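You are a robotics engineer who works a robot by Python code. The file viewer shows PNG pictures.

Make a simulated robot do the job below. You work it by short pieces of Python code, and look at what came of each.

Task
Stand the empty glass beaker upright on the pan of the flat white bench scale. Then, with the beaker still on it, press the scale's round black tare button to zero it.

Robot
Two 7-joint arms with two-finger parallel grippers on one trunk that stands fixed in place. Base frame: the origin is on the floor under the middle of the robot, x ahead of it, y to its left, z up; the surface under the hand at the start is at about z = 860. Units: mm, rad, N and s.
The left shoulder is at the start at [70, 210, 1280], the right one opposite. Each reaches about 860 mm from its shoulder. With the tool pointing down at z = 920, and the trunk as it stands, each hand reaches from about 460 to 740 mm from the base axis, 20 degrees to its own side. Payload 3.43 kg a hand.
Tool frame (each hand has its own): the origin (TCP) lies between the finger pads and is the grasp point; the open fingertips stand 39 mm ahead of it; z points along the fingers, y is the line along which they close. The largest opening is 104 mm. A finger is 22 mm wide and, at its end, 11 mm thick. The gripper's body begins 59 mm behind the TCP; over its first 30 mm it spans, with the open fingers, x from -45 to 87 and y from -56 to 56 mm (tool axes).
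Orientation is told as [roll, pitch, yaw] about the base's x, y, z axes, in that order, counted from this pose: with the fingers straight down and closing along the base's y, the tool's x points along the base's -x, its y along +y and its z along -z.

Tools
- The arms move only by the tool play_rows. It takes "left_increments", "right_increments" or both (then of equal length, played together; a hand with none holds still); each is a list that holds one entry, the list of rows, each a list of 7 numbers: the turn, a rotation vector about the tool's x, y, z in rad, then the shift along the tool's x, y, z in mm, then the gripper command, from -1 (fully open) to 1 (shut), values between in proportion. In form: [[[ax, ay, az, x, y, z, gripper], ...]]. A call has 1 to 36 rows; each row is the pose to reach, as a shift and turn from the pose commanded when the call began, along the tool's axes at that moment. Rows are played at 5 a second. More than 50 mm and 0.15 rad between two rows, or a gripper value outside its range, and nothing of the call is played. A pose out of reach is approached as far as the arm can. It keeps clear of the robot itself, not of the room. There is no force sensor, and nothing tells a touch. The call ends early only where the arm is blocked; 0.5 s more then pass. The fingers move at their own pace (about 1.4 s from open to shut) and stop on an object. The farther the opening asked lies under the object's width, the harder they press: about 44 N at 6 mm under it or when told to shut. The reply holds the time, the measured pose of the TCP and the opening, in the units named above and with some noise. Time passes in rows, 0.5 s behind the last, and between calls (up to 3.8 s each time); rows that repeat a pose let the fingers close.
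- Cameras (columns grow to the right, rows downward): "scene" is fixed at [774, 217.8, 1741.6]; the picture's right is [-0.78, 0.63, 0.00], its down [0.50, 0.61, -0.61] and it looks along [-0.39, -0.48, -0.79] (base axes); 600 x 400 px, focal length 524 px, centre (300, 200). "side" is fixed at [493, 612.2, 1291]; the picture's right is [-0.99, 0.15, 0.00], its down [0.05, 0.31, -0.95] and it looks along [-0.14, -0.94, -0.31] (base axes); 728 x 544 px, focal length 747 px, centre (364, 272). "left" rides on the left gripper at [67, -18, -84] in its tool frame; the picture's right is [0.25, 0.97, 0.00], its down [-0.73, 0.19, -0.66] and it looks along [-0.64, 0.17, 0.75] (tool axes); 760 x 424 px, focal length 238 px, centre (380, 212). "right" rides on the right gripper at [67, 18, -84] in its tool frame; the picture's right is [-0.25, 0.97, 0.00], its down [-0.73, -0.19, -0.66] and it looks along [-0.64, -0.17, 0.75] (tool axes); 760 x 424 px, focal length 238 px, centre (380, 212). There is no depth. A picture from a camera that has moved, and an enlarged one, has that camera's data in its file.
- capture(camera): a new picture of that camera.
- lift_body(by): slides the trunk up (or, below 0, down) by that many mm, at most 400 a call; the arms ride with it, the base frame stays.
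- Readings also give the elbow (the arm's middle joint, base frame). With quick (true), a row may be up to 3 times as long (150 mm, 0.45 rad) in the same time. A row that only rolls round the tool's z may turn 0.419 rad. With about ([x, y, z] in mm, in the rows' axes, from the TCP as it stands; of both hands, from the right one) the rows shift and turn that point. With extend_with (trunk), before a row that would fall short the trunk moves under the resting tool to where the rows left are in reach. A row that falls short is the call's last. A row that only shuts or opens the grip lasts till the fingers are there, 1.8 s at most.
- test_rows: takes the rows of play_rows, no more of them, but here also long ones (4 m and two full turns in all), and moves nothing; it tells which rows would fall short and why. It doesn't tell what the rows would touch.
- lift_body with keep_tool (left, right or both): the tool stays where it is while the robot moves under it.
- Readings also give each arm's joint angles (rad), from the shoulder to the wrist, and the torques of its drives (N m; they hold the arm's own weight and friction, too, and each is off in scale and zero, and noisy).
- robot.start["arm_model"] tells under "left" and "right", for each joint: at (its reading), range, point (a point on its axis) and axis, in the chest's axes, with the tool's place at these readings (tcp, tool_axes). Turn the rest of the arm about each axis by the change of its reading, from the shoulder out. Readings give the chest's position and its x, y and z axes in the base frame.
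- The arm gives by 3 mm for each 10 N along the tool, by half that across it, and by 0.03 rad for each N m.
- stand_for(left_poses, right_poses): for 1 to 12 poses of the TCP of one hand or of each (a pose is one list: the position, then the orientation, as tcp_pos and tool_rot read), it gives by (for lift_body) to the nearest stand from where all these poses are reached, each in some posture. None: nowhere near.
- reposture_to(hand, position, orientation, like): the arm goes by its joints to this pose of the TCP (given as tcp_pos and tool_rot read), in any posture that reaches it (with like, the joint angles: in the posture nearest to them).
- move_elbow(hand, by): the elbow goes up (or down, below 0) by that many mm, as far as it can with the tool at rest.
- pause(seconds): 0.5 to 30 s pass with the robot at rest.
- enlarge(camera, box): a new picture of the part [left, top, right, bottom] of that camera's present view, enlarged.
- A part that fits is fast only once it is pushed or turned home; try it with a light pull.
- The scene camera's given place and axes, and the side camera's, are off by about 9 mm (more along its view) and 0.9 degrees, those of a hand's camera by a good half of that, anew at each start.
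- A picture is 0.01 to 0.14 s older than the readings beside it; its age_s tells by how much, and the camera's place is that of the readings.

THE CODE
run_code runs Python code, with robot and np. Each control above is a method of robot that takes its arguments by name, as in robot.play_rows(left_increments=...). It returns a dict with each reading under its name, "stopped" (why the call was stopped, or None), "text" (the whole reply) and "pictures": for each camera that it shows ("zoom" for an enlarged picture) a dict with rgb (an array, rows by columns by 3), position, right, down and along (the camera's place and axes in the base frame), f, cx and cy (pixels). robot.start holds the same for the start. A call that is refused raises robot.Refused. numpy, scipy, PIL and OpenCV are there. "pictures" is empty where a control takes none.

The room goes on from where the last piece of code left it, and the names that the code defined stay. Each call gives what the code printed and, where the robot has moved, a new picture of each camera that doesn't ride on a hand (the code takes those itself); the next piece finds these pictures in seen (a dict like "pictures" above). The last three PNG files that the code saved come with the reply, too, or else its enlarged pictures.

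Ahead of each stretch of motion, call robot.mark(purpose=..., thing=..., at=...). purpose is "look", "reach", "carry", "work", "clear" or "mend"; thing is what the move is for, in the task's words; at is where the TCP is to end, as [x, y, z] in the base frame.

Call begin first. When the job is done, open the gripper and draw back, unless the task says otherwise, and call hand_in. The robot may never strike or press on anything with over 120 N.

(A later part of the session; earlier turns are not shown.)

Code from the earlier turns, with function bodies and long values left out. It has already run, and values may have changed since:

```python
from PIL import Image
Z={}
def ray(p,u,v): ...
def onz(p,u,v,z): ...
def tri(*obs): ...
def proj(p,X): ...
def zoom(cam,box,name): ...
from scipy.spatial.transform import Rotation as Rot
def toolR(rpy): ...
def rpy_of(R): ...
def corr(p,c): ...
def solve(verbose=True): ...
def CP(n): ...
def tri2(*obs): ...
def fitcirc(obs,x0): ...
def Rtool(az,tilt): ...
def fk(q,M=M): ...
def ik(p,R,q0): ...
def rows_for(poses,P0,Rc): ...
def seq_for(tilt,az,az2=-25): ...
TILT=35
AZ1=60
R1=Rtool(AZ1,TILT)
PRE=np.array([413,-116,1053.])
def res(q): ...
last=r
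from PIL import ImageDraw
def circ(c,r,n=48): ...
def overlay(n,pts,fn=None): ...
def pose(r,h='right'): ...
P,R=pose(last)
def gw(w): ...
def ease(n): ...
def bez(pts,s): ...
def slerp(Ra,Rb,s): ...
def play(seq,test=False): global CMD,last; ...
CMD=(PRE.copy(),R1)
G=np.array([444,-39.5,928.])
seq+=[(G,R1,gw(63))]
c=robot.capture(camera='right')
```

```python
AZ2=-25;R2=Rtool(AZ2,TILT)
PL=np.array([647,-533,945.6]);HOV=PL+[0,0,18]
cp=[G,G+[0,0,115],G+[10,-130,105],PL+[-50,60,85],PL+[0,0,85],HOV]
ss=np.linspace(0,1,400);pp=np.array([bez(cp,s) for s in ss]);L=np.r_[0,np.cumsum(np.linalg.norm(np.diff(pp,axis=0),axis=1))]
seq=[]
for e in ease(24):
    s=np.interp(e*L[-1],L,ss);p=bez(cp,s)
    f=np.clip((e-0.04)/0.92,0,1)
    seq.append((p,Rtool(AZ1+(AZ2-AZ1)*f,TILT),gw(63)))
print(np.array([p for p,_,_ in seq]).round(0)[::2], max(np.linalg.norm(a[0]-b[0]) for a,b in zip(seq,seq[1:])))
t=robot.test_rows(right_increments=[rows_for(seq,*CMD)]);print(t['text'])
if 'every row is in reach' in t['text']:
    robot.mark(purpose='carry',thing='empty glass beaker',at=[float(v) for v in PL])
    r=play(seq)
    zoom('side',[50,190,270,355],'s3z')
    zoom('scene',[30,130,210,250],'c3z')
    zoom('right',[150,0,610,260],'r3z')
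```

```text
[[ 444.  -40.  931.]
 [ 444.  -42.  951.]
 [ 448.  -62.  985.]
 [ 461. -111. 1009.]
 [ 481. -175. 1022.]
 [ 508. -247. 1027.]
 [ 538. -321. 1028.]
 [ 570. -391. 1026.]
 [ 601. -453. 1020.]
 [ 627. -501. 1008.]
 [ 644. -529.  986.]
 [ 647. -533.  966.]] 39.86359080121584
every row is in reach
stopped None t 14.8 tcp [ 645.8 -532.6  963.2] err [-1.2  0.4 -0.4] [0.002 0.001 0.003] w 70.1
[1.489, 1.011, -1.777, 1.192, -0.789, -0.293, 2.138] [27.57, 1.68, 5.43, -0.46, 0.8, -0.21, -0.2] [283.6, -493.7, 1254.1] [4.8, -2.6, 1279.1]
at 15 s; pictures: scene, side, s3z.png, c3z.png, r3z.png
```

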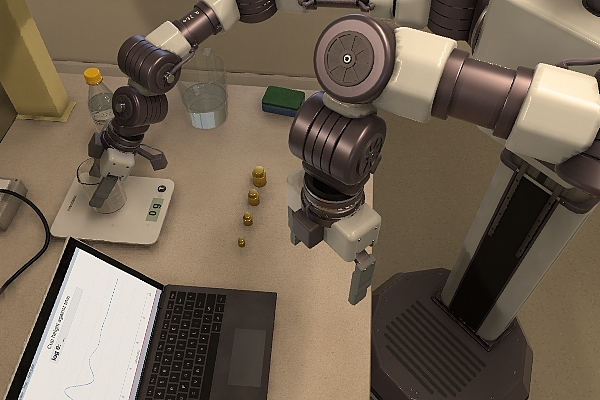

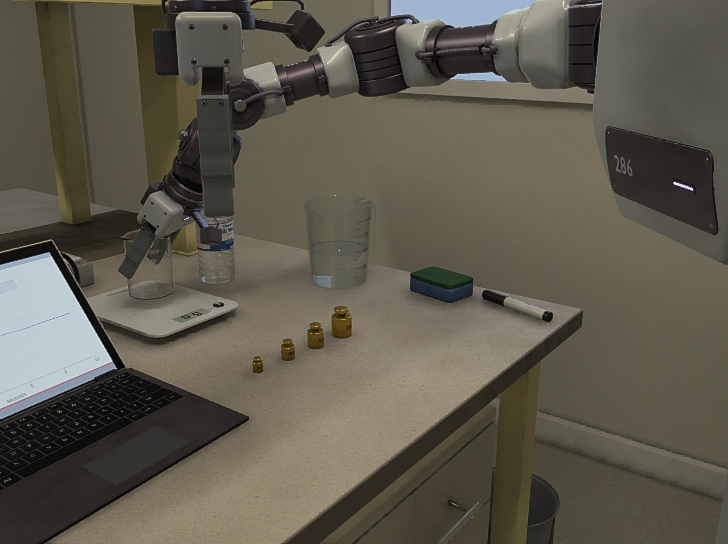

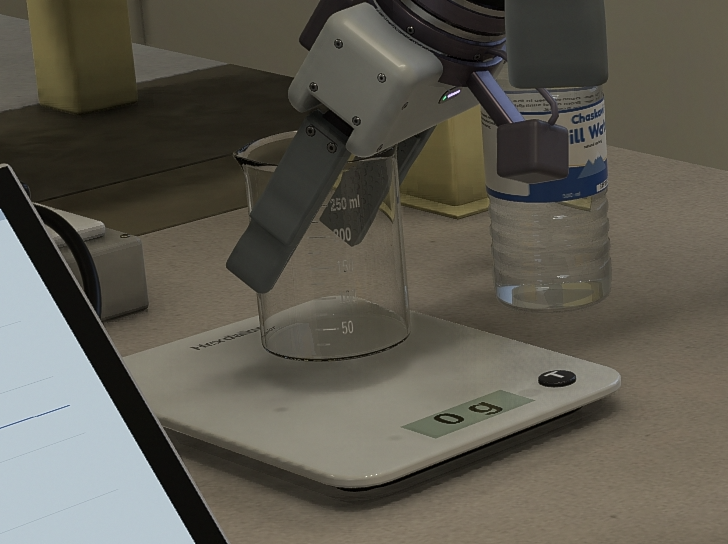

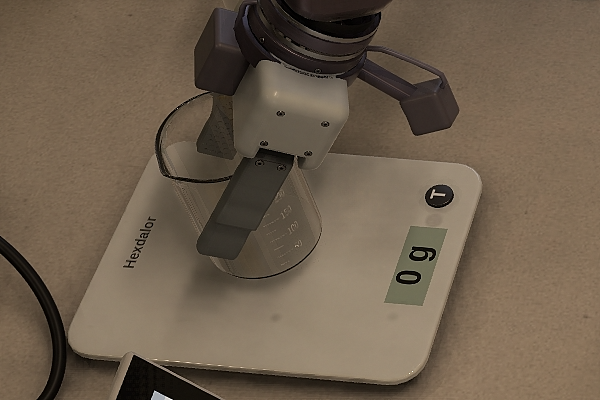

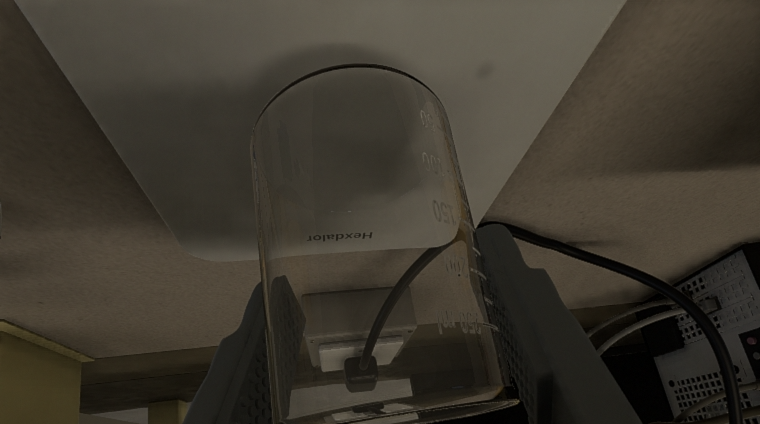

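```python
Pg=np.array([442.1,-40.5,927.4]);Rg=Rot.from_rotvec([.008,.001,-.001]).as_matrix()@R1
P,R=pose(last)
pts=circ([444.3,-39.6,954.2],34.9)+circ([444.1,-39.8,859.6],33.8)
pts2=[P+R@(Rg.T@(X-Pg)) for X in pts]
print(np.mean(pts2[:48],0),np.mean(pts2[48:],0))
for n in['s3z','c3z']: overlay(n,pts2)
for n,uv in [('r2z',(340,30)),('r3z',(358,64))]:
    p=Z[n];print(n,(uv[0]-p['cx'])/p['f'],(uv[1]-p['cy'])/p['f'])
```

```text
[ 647.14374942 -534.70375176  989.98915016] [ 646.0537388 -534.5410187  895.3951472]
r2z -0.06912826207662404 -0.72376457523598
r3z -0.05671564836298015 -0.7262180974477959
at 15 s; pictures: s3z.png, c3z.png
```

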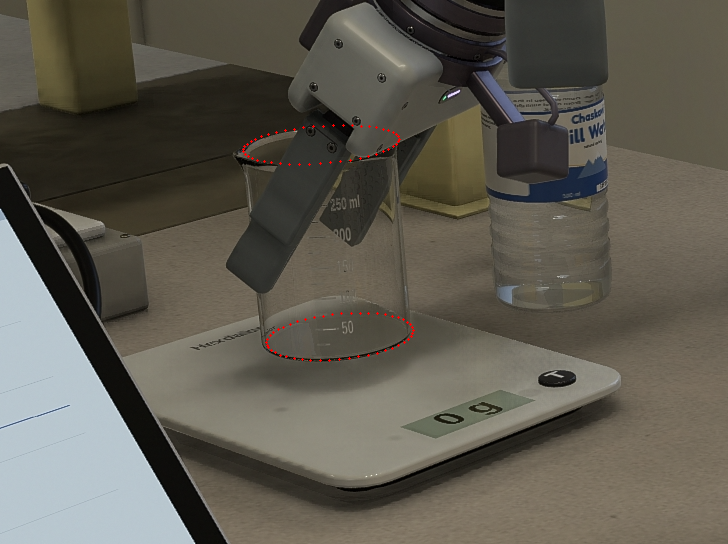

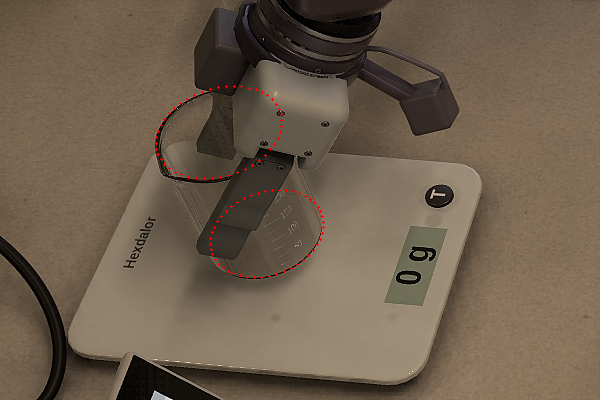

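```python
PL=HOV-[0,0,18.3]
robot.mark(purpose='carry',thing='empty glass beaker',at=[float(v) for v in PL])
r=play([(HOV+(PL-HOV)*e,R2,gw(63)) for e in ease(5)])
zoom('side',[50,190,270,355],'s4z')
zoom('scene',[30,130,210,250],'c4z')
```

```text
stopped None t 16.1 tcp [ 647.4 -533.6  946.1] err [ 0.4 -0.6  0.8] [ 0.004 -0.004  0.006] w 70.1
[1.475, 0.991, -1.829, 1.168, -0.73, -0.274, 2.15] [25.27, 2.54, 4.92, -1.06, 0.61, -0.21, -0.06] [285.8, -490.8, 1245.9] [5.2, -3.0, 1278.0]
at 16 s; pictures: scene, side, s4z.png, c4z.png
```

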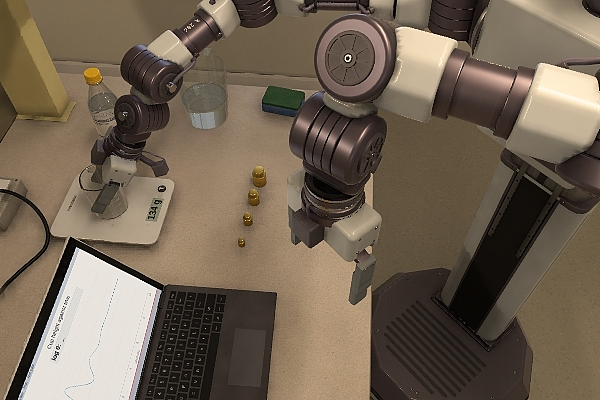

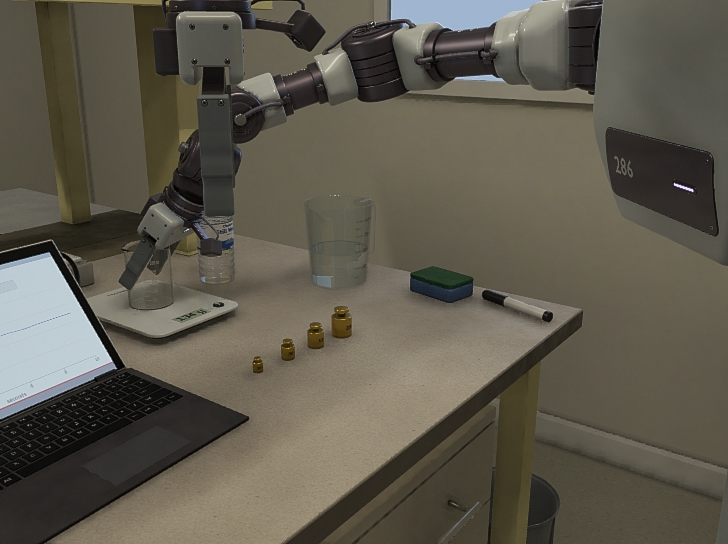

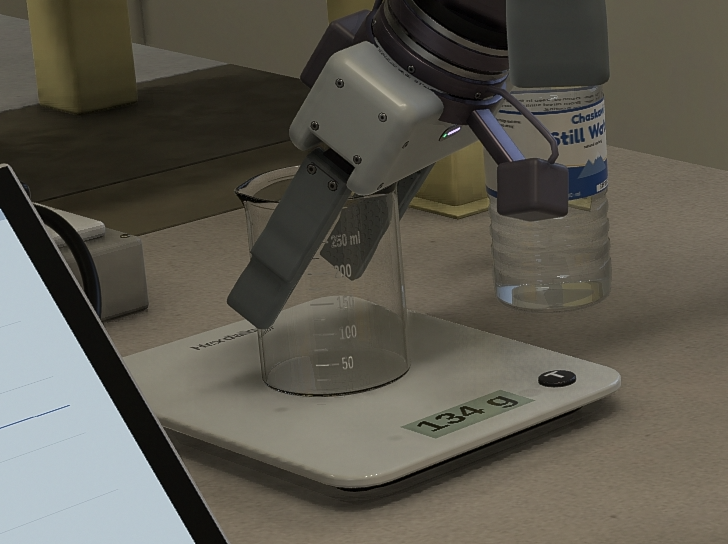

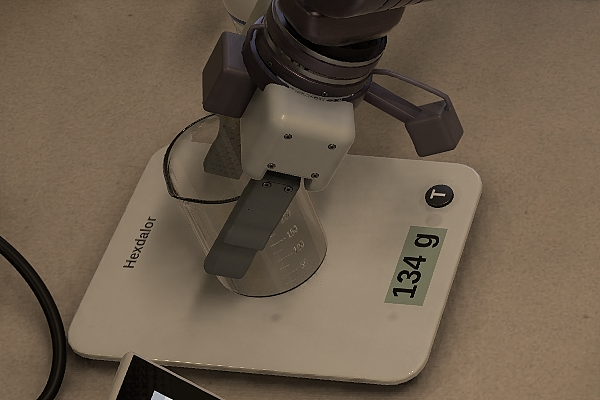

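```python
BTN=np.array([544.5,-508.8,879.2]);AZ3=-22;R3=Rtool(AZ3,0)
BH=BTN+[0,0,39+25]
cp=[PL,PL-R2[:,2]*75,PL-R2[:,2]*120+[-20,0,-10],BH+[0,0,60],BH]
seq=[];N=17
for i,e in enumerate(ease(N)):
    f=np.clip((e-0.08)/0.85,0,1)
    seq.append((bez(cp,e),slerp(R2,R3,f),-1 if i<9 else float(max(-1,min(1,-1+2*(i-8)/7)))))
BK=np.array([648,-534.])
for p,R,g in seq:
    w=(1-g)/2*104
    F=np.array([[x,sg*(w/2+t),z] for x in(-11,0,11) for sg in(-1,1) for t in(0,12) for z in np.arange(-59,40,7)]+[[x,y,-59] for x in(-45,-20,0,20,45) for y in(-56,-25,0,25,56)])@R.T+p
    dr=np.maximum(np.linalg.norm(F[:,:2]-BK,axis=1)-36,0);dz=np.maximum(F[:,2]-973,0)
    print(p.round(0),round(w),np.hypot(dr,dz).min().round(0),F[:,2].min().round(0))
play([(PL,R2,-1)]+seq,True)
```

```text
[ 646. -532.  947.] 104 16.0 909.0
[ 642. -531.  953.] 104 16.0 915.0
[ 635. -528.  963.] 104 16.0 924.0
[ 626. -524.  974.] 104 16.0 935.0
[ 616. -520.  985.] 104 15.0 946.0
[ 604. -517.  996.] 104 17.0 956.0
[ 592. -513. 1004.] 104 23.0 963.0
[ 580. -511. 1008.] 104 30.0 967.0
[ 569. -509. 1007.] 104 39.0 967.0
[ 560. -508. 1003.] 89 43.0 962.0
[ 554. -508.  994.] 74 48.0 954.0
[ 549. -508.  983.] 59 52.0 943.0
[ 547. -508.  971.] 45 55.0 932.0
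[ 545. -509.  960.] 30 53.0 921.0
[ 545. -509.  951.] 15 45.0 912.0
[ 545. -509.  945.] 0 40.0 906.0
[ 544. -509.  943.] 0 39.0 904.0
every row is in reach
at 16 s; pictures: scene, side
```

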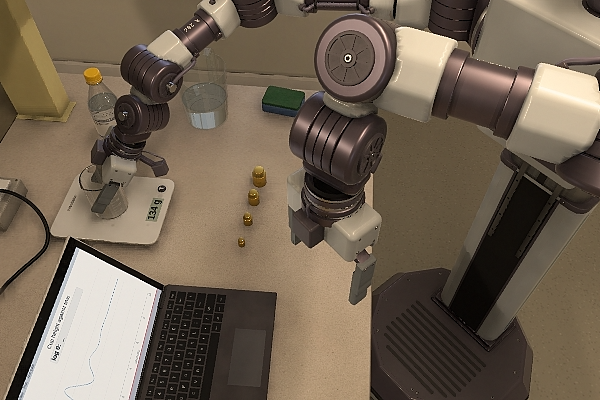

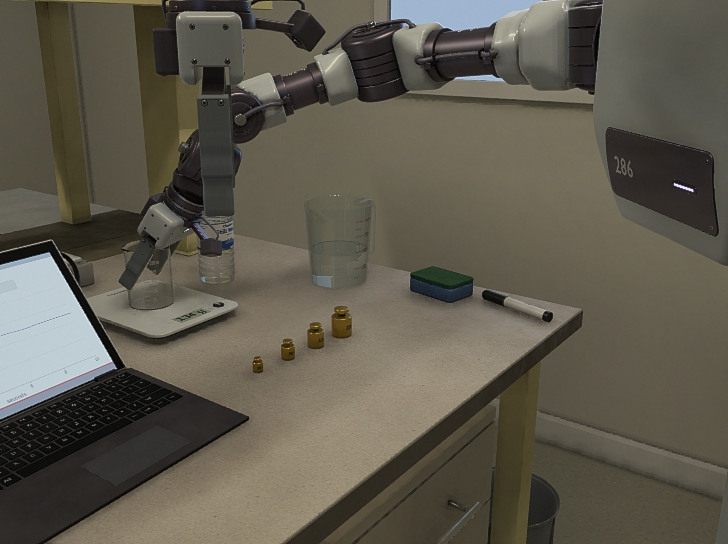

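```python
AP=np.array([572,-509,1000.]);RA=slerp(R2,R3,0.6)
cp=[PL,PL-R2[:,2]*62,AP]
seqA=[(PL,R2,-1)]+[(bez(cp,e),slerp(R2,RA,np.clip((e-0.1)/0.9,0,1)),-1) for e in ease(8)]
cp=[AP,BH+[2,0,45],BH]
seqB=[(bez(cp,e),slerp(RA,R3,e),1) for e in ease(7)]
def clr(p,R,w):
    F=np.array([[x,sg*(w/2+t),z] for x in(-11,0,11) for sg in(-1,1) for t in(0,12) for z in np.arange(-59,40,7)]+[[x,y,-59] for x in(-45,-20,0,20,45) for y in(-56,-25,0,25,56)])@R.T+p
    return np.hypot(np.maximum(np.linalg.norm(F[:,:2]-BK,axis=1)-36,0),np.maximum(F[:,2]-973,0)).min().round(0)
cA=[clr(p,R,104) for p,R,g in seqA];cB=[min(clr(p,R,w) for w in(0,50,104)) for p,R,g in seqB];print(cA,cB)
assert min(cA)>=13 and min(cB)>=15
robot.mark(purpose='clear',thing='empty glass beaker',at=[float(v) for v in AP])
r=play(seqA)
assert r['stopped'] is None
robot.mark(purpose='reach',thing="scale's round black tare button",at=[float(v) for v in BH])
r=play(seqB)
zoom('side',[150,240,280,337],'s5z')
zoom('scene',[100,140,220,220],'c5z')
zoom('right',[260,150,520,295],'r5z')
```

```text
[np.float64(16.0), np.float64(16.0), np.float64(16.0), np.float64(16.0), np.float64(16.0), np.float64(21.0), np.float64(29.0), np.float64(36.0), np.float64(39.0)] [np.float64(26.0), np.float64(33.0), np.float64(42.0), np.float64(50.0), np.float64(54.0), np.float64(43.0), np.float64(39.0)]
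stopped None t 19.1 tcp [ 571.  -508.9 1000.2] err [-1.   0.1  0.2] [-0.    -0.001 -0.003] w 104.1
[1.684, 1.009, -1.82, 1.218, -1.248, -0.038, 2.192] [25.77, -2.98, 4.87, -0.41, 0.32, -0.12, -0.01] [281.8, -498.5, 1296.0] [5.2, -3.0, 1277.9]
stopped None t 21.0 tcp [ 545.9 -508.9  944.4] err [ 1.4 -0.1  1.2] [ 0.002  0.001 -0.   ] w 0.0
[1.587, 0.866, -1.946, 0.911, -1.281, 0.225, 2.032] [27.23, -0.9, 3.03, -2.44, 0.08, 0.05, -0.17] [323.0, -462.2, 1272.1] [5.6, -2.4, 1281.5]
at 21 s; pictures: scene, side, s5z.png, c5z.png, r5z.png
```

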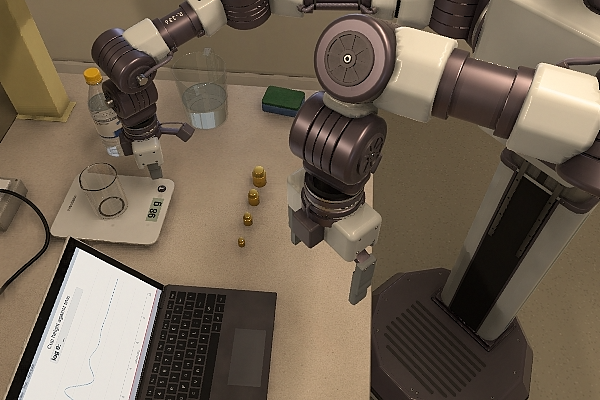

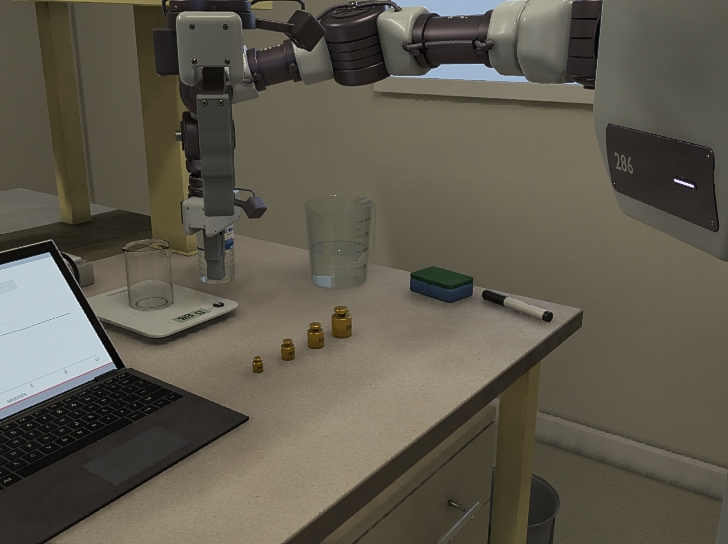

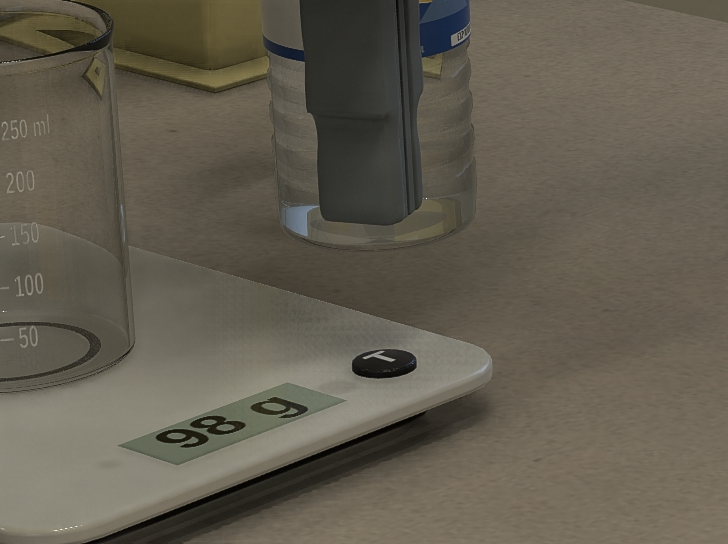

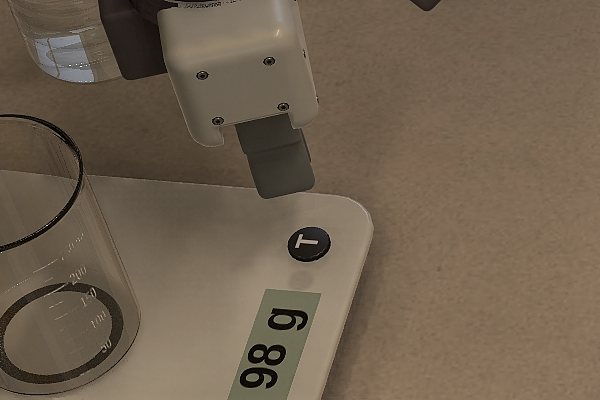

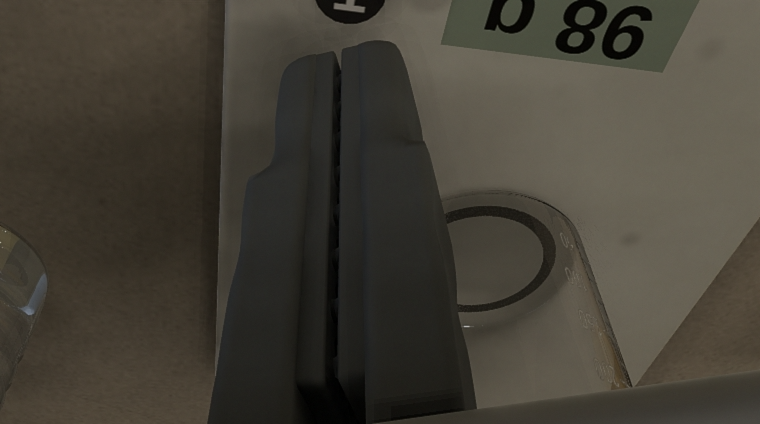

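```python
P,R=pose(last)
zoom('right',[290,100,470,200],'r5z')
tip=[P+R@np.array([x,y,39]) for x in(-11,0,11) for y in(-11,0,11)]
for n in['s5z','c5z','r5z']: overlay(n,tip+circ(BTN,8.9,16))
print(tri2(('s5z',364,223),('c5z',289,195)), P+R@[0,11,39])
```

```text
(array([ 548.3, -500.3,  921.8]), [0.9, 0.9]) [ 549.9632632  -498.63572349  905.41109748]
at 21 s; pictures: s5z.png, c5z.png, r5z.png
```

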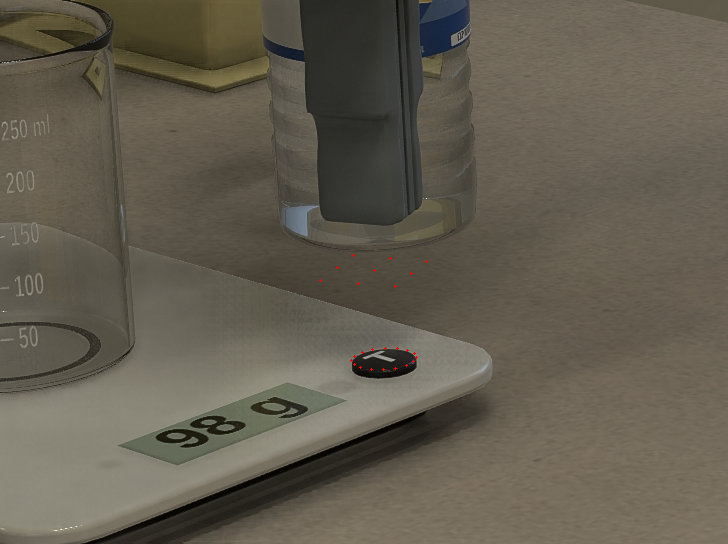

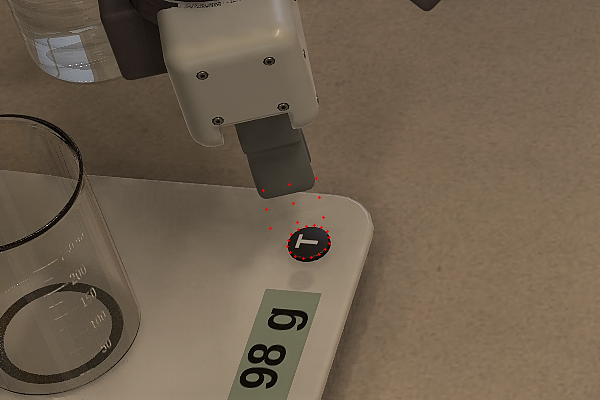

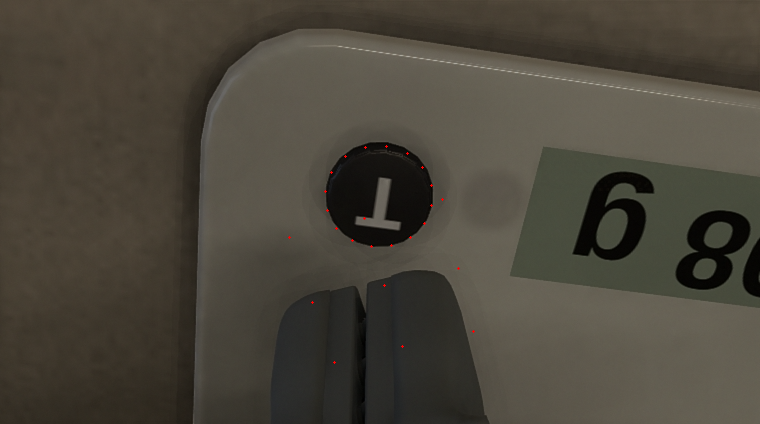

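```python
c=robot.capture(camera='right');print(c['text']);print(c['pictures']['right']['position']-R@np.array([67,18,-84]))
zoom('side',[165,180,285,320],'s6z')
zoom('scene',[115,135,215,202],'c6z')
scr=[P+R@np.array([sx*12,54.4,z]) for sx in(-1,1) for z in(-102,-77.3)]
tip=[P+R@np.array([x,y,22.6]) for x in(-11,0,11) for y in(-10,10)]
for n in['s6z','c6z']: overlay(n,scr+tip+circ(BTN,8.9,12))
```

```text
taken
[ 544.75279756 -507.84858488  943.44821013]
at 21 s; pictures: s6z.png, c6z.png
```

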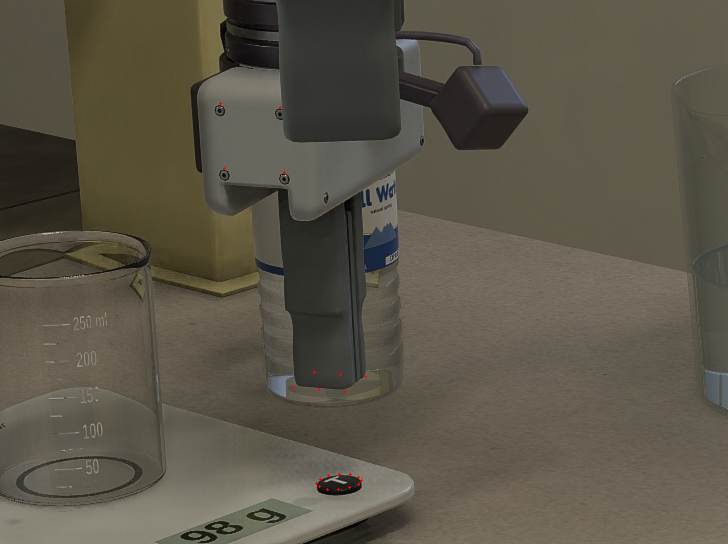

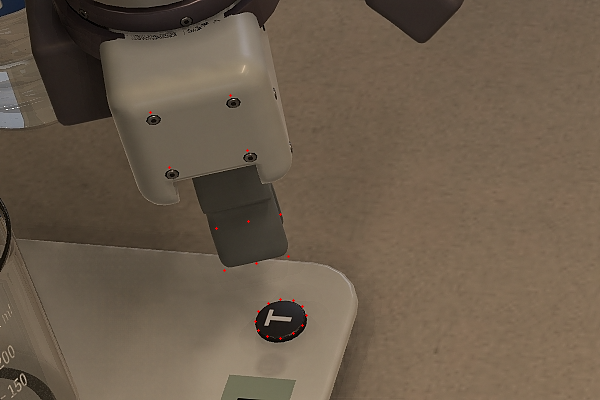

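```python
PR=BH-[0,0,46.7]
dz=[4,13,24,33,39,42.5,45,46.7,46.7,46.7,46.7,44,37,27,19,16]
robot.mark(purpose='work',thing="scale's round black tare button",at=[float(v) for v in PR])
r=play([(BH-[0,0,d],R3,1) for d in dz])
zoom('side',[100,220,260,340],'s7z')
zoom('scene',[40,150,200,256],'c7z')
```

```text
stopped None t 25.1 tcp [ 544.5 -509.4  926.1] err [ 0.  -0.6 -1.1] [ 0.001 -0.    -0.   ] w 0.0
[1.539, 0.859, -1.92, 0.885, -1.262, 0.213, 2.019] [26.86, 0.85, 3.8, -1.32, 0.04, -0.03, -0.02] [322.0, -458.4, 1260.2] [5.8, -2.4, 1281.5]
at 25 s; pictures: scene, side, s7z.png, c7z.png
```

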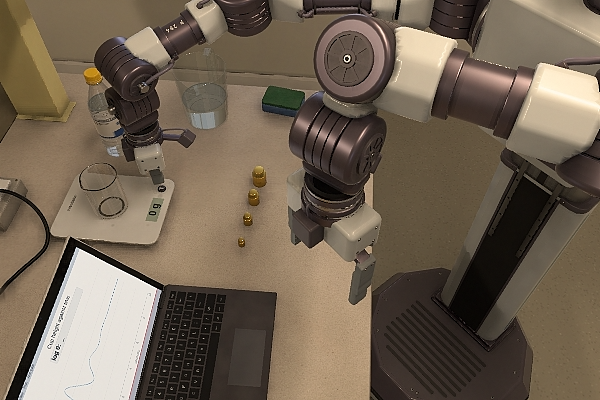

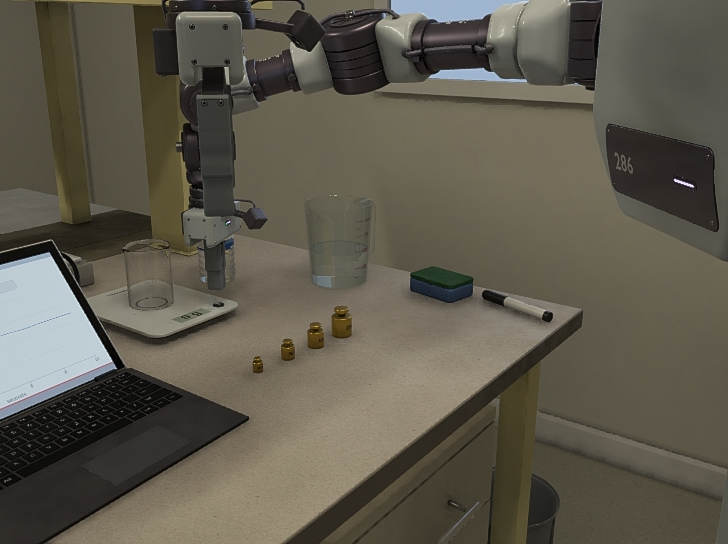

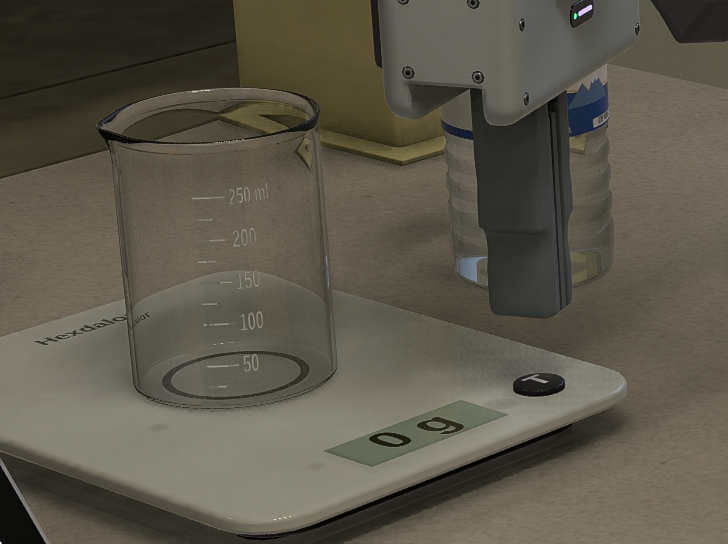

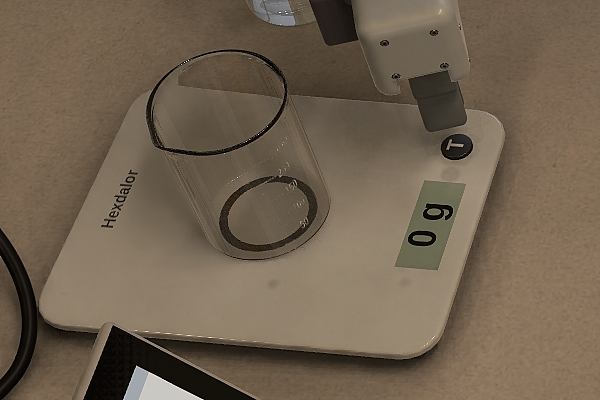

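```python
S=CMD[0].copy();END=np.array([475,-455,1060.]);RE=Rtool(-18,18)
seq=[(bez([S,S+[-5,3,80],END],e),slerp(R3,RE,e),1 if i<2 else -1) for i,e in enumerate(ease(10))]
print([min(clr(p,R,w) for w in(0,104)) for p,R,g in seq])
t=robot.test_rows(right_increments=[rows_for(seq,*CMD)]);print(t['text'])
if 'every row is in reach' in t['text']:
    robot.mark(purpose='clear',thing="scale's round black tare button",at=[float(v) for v in END])
    r=play(seq)
    zoom('side',[70,215,260,355],'s8z')
    zoom('scene',[40,150,200,256],'c8z')
```

```text
[np.float64(31.0), np.float64(41.0), np.float64(59.0), np.float64(67.0), np.float64(77.0), np.float64(90.0), np.float64(108.0), np.float64(125.0), np.float64(137.0), np.float64(141.0)]
every row is in reach
stopped None t 28.3 tcp [ 473.7 -453.  1058.1] err [-1.3  2.  -1.9] [ 0.004 -0.    -0.004] w 103.7
[1.983, 1.267, -1.93, 1.918, -1.375, -0.133, 2.519] [17.9, -8.76, 5.44, -0.83, 0.34, -0.21, -0.18] [197.8, -543.9, 1322.5] [5.2, -2.5, 1280.1]
at 28 s; pictures: scene, side, s8z.png, c8z.png
```

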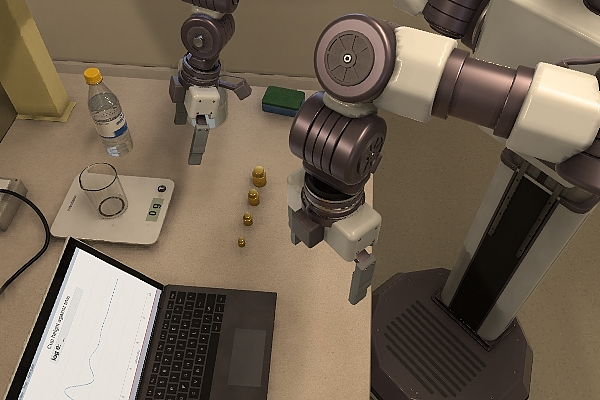

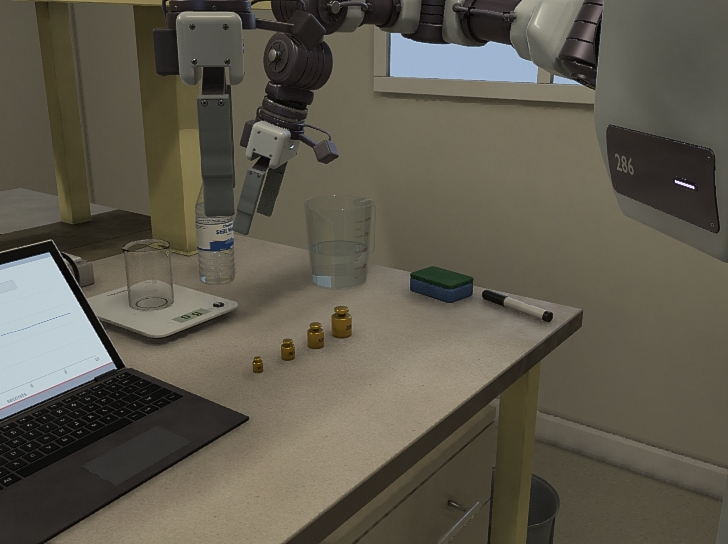

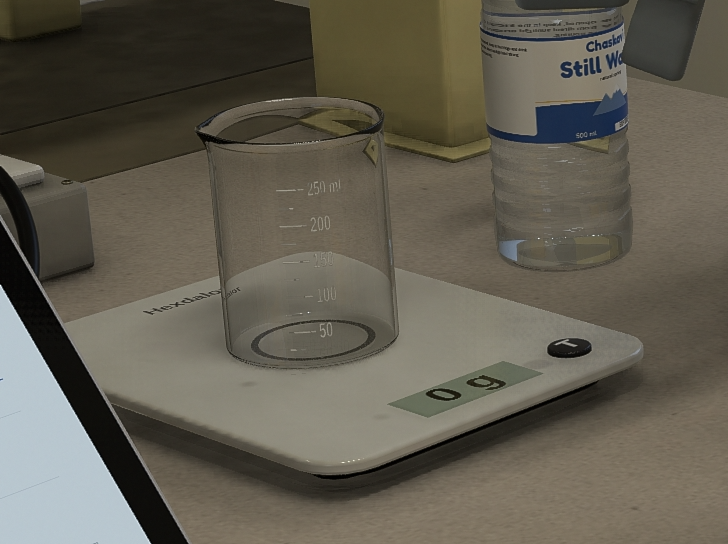

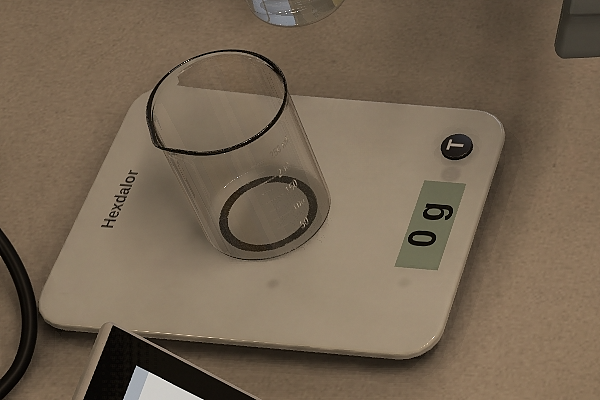

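Request:
hand_in()

```text
Handed in.
```

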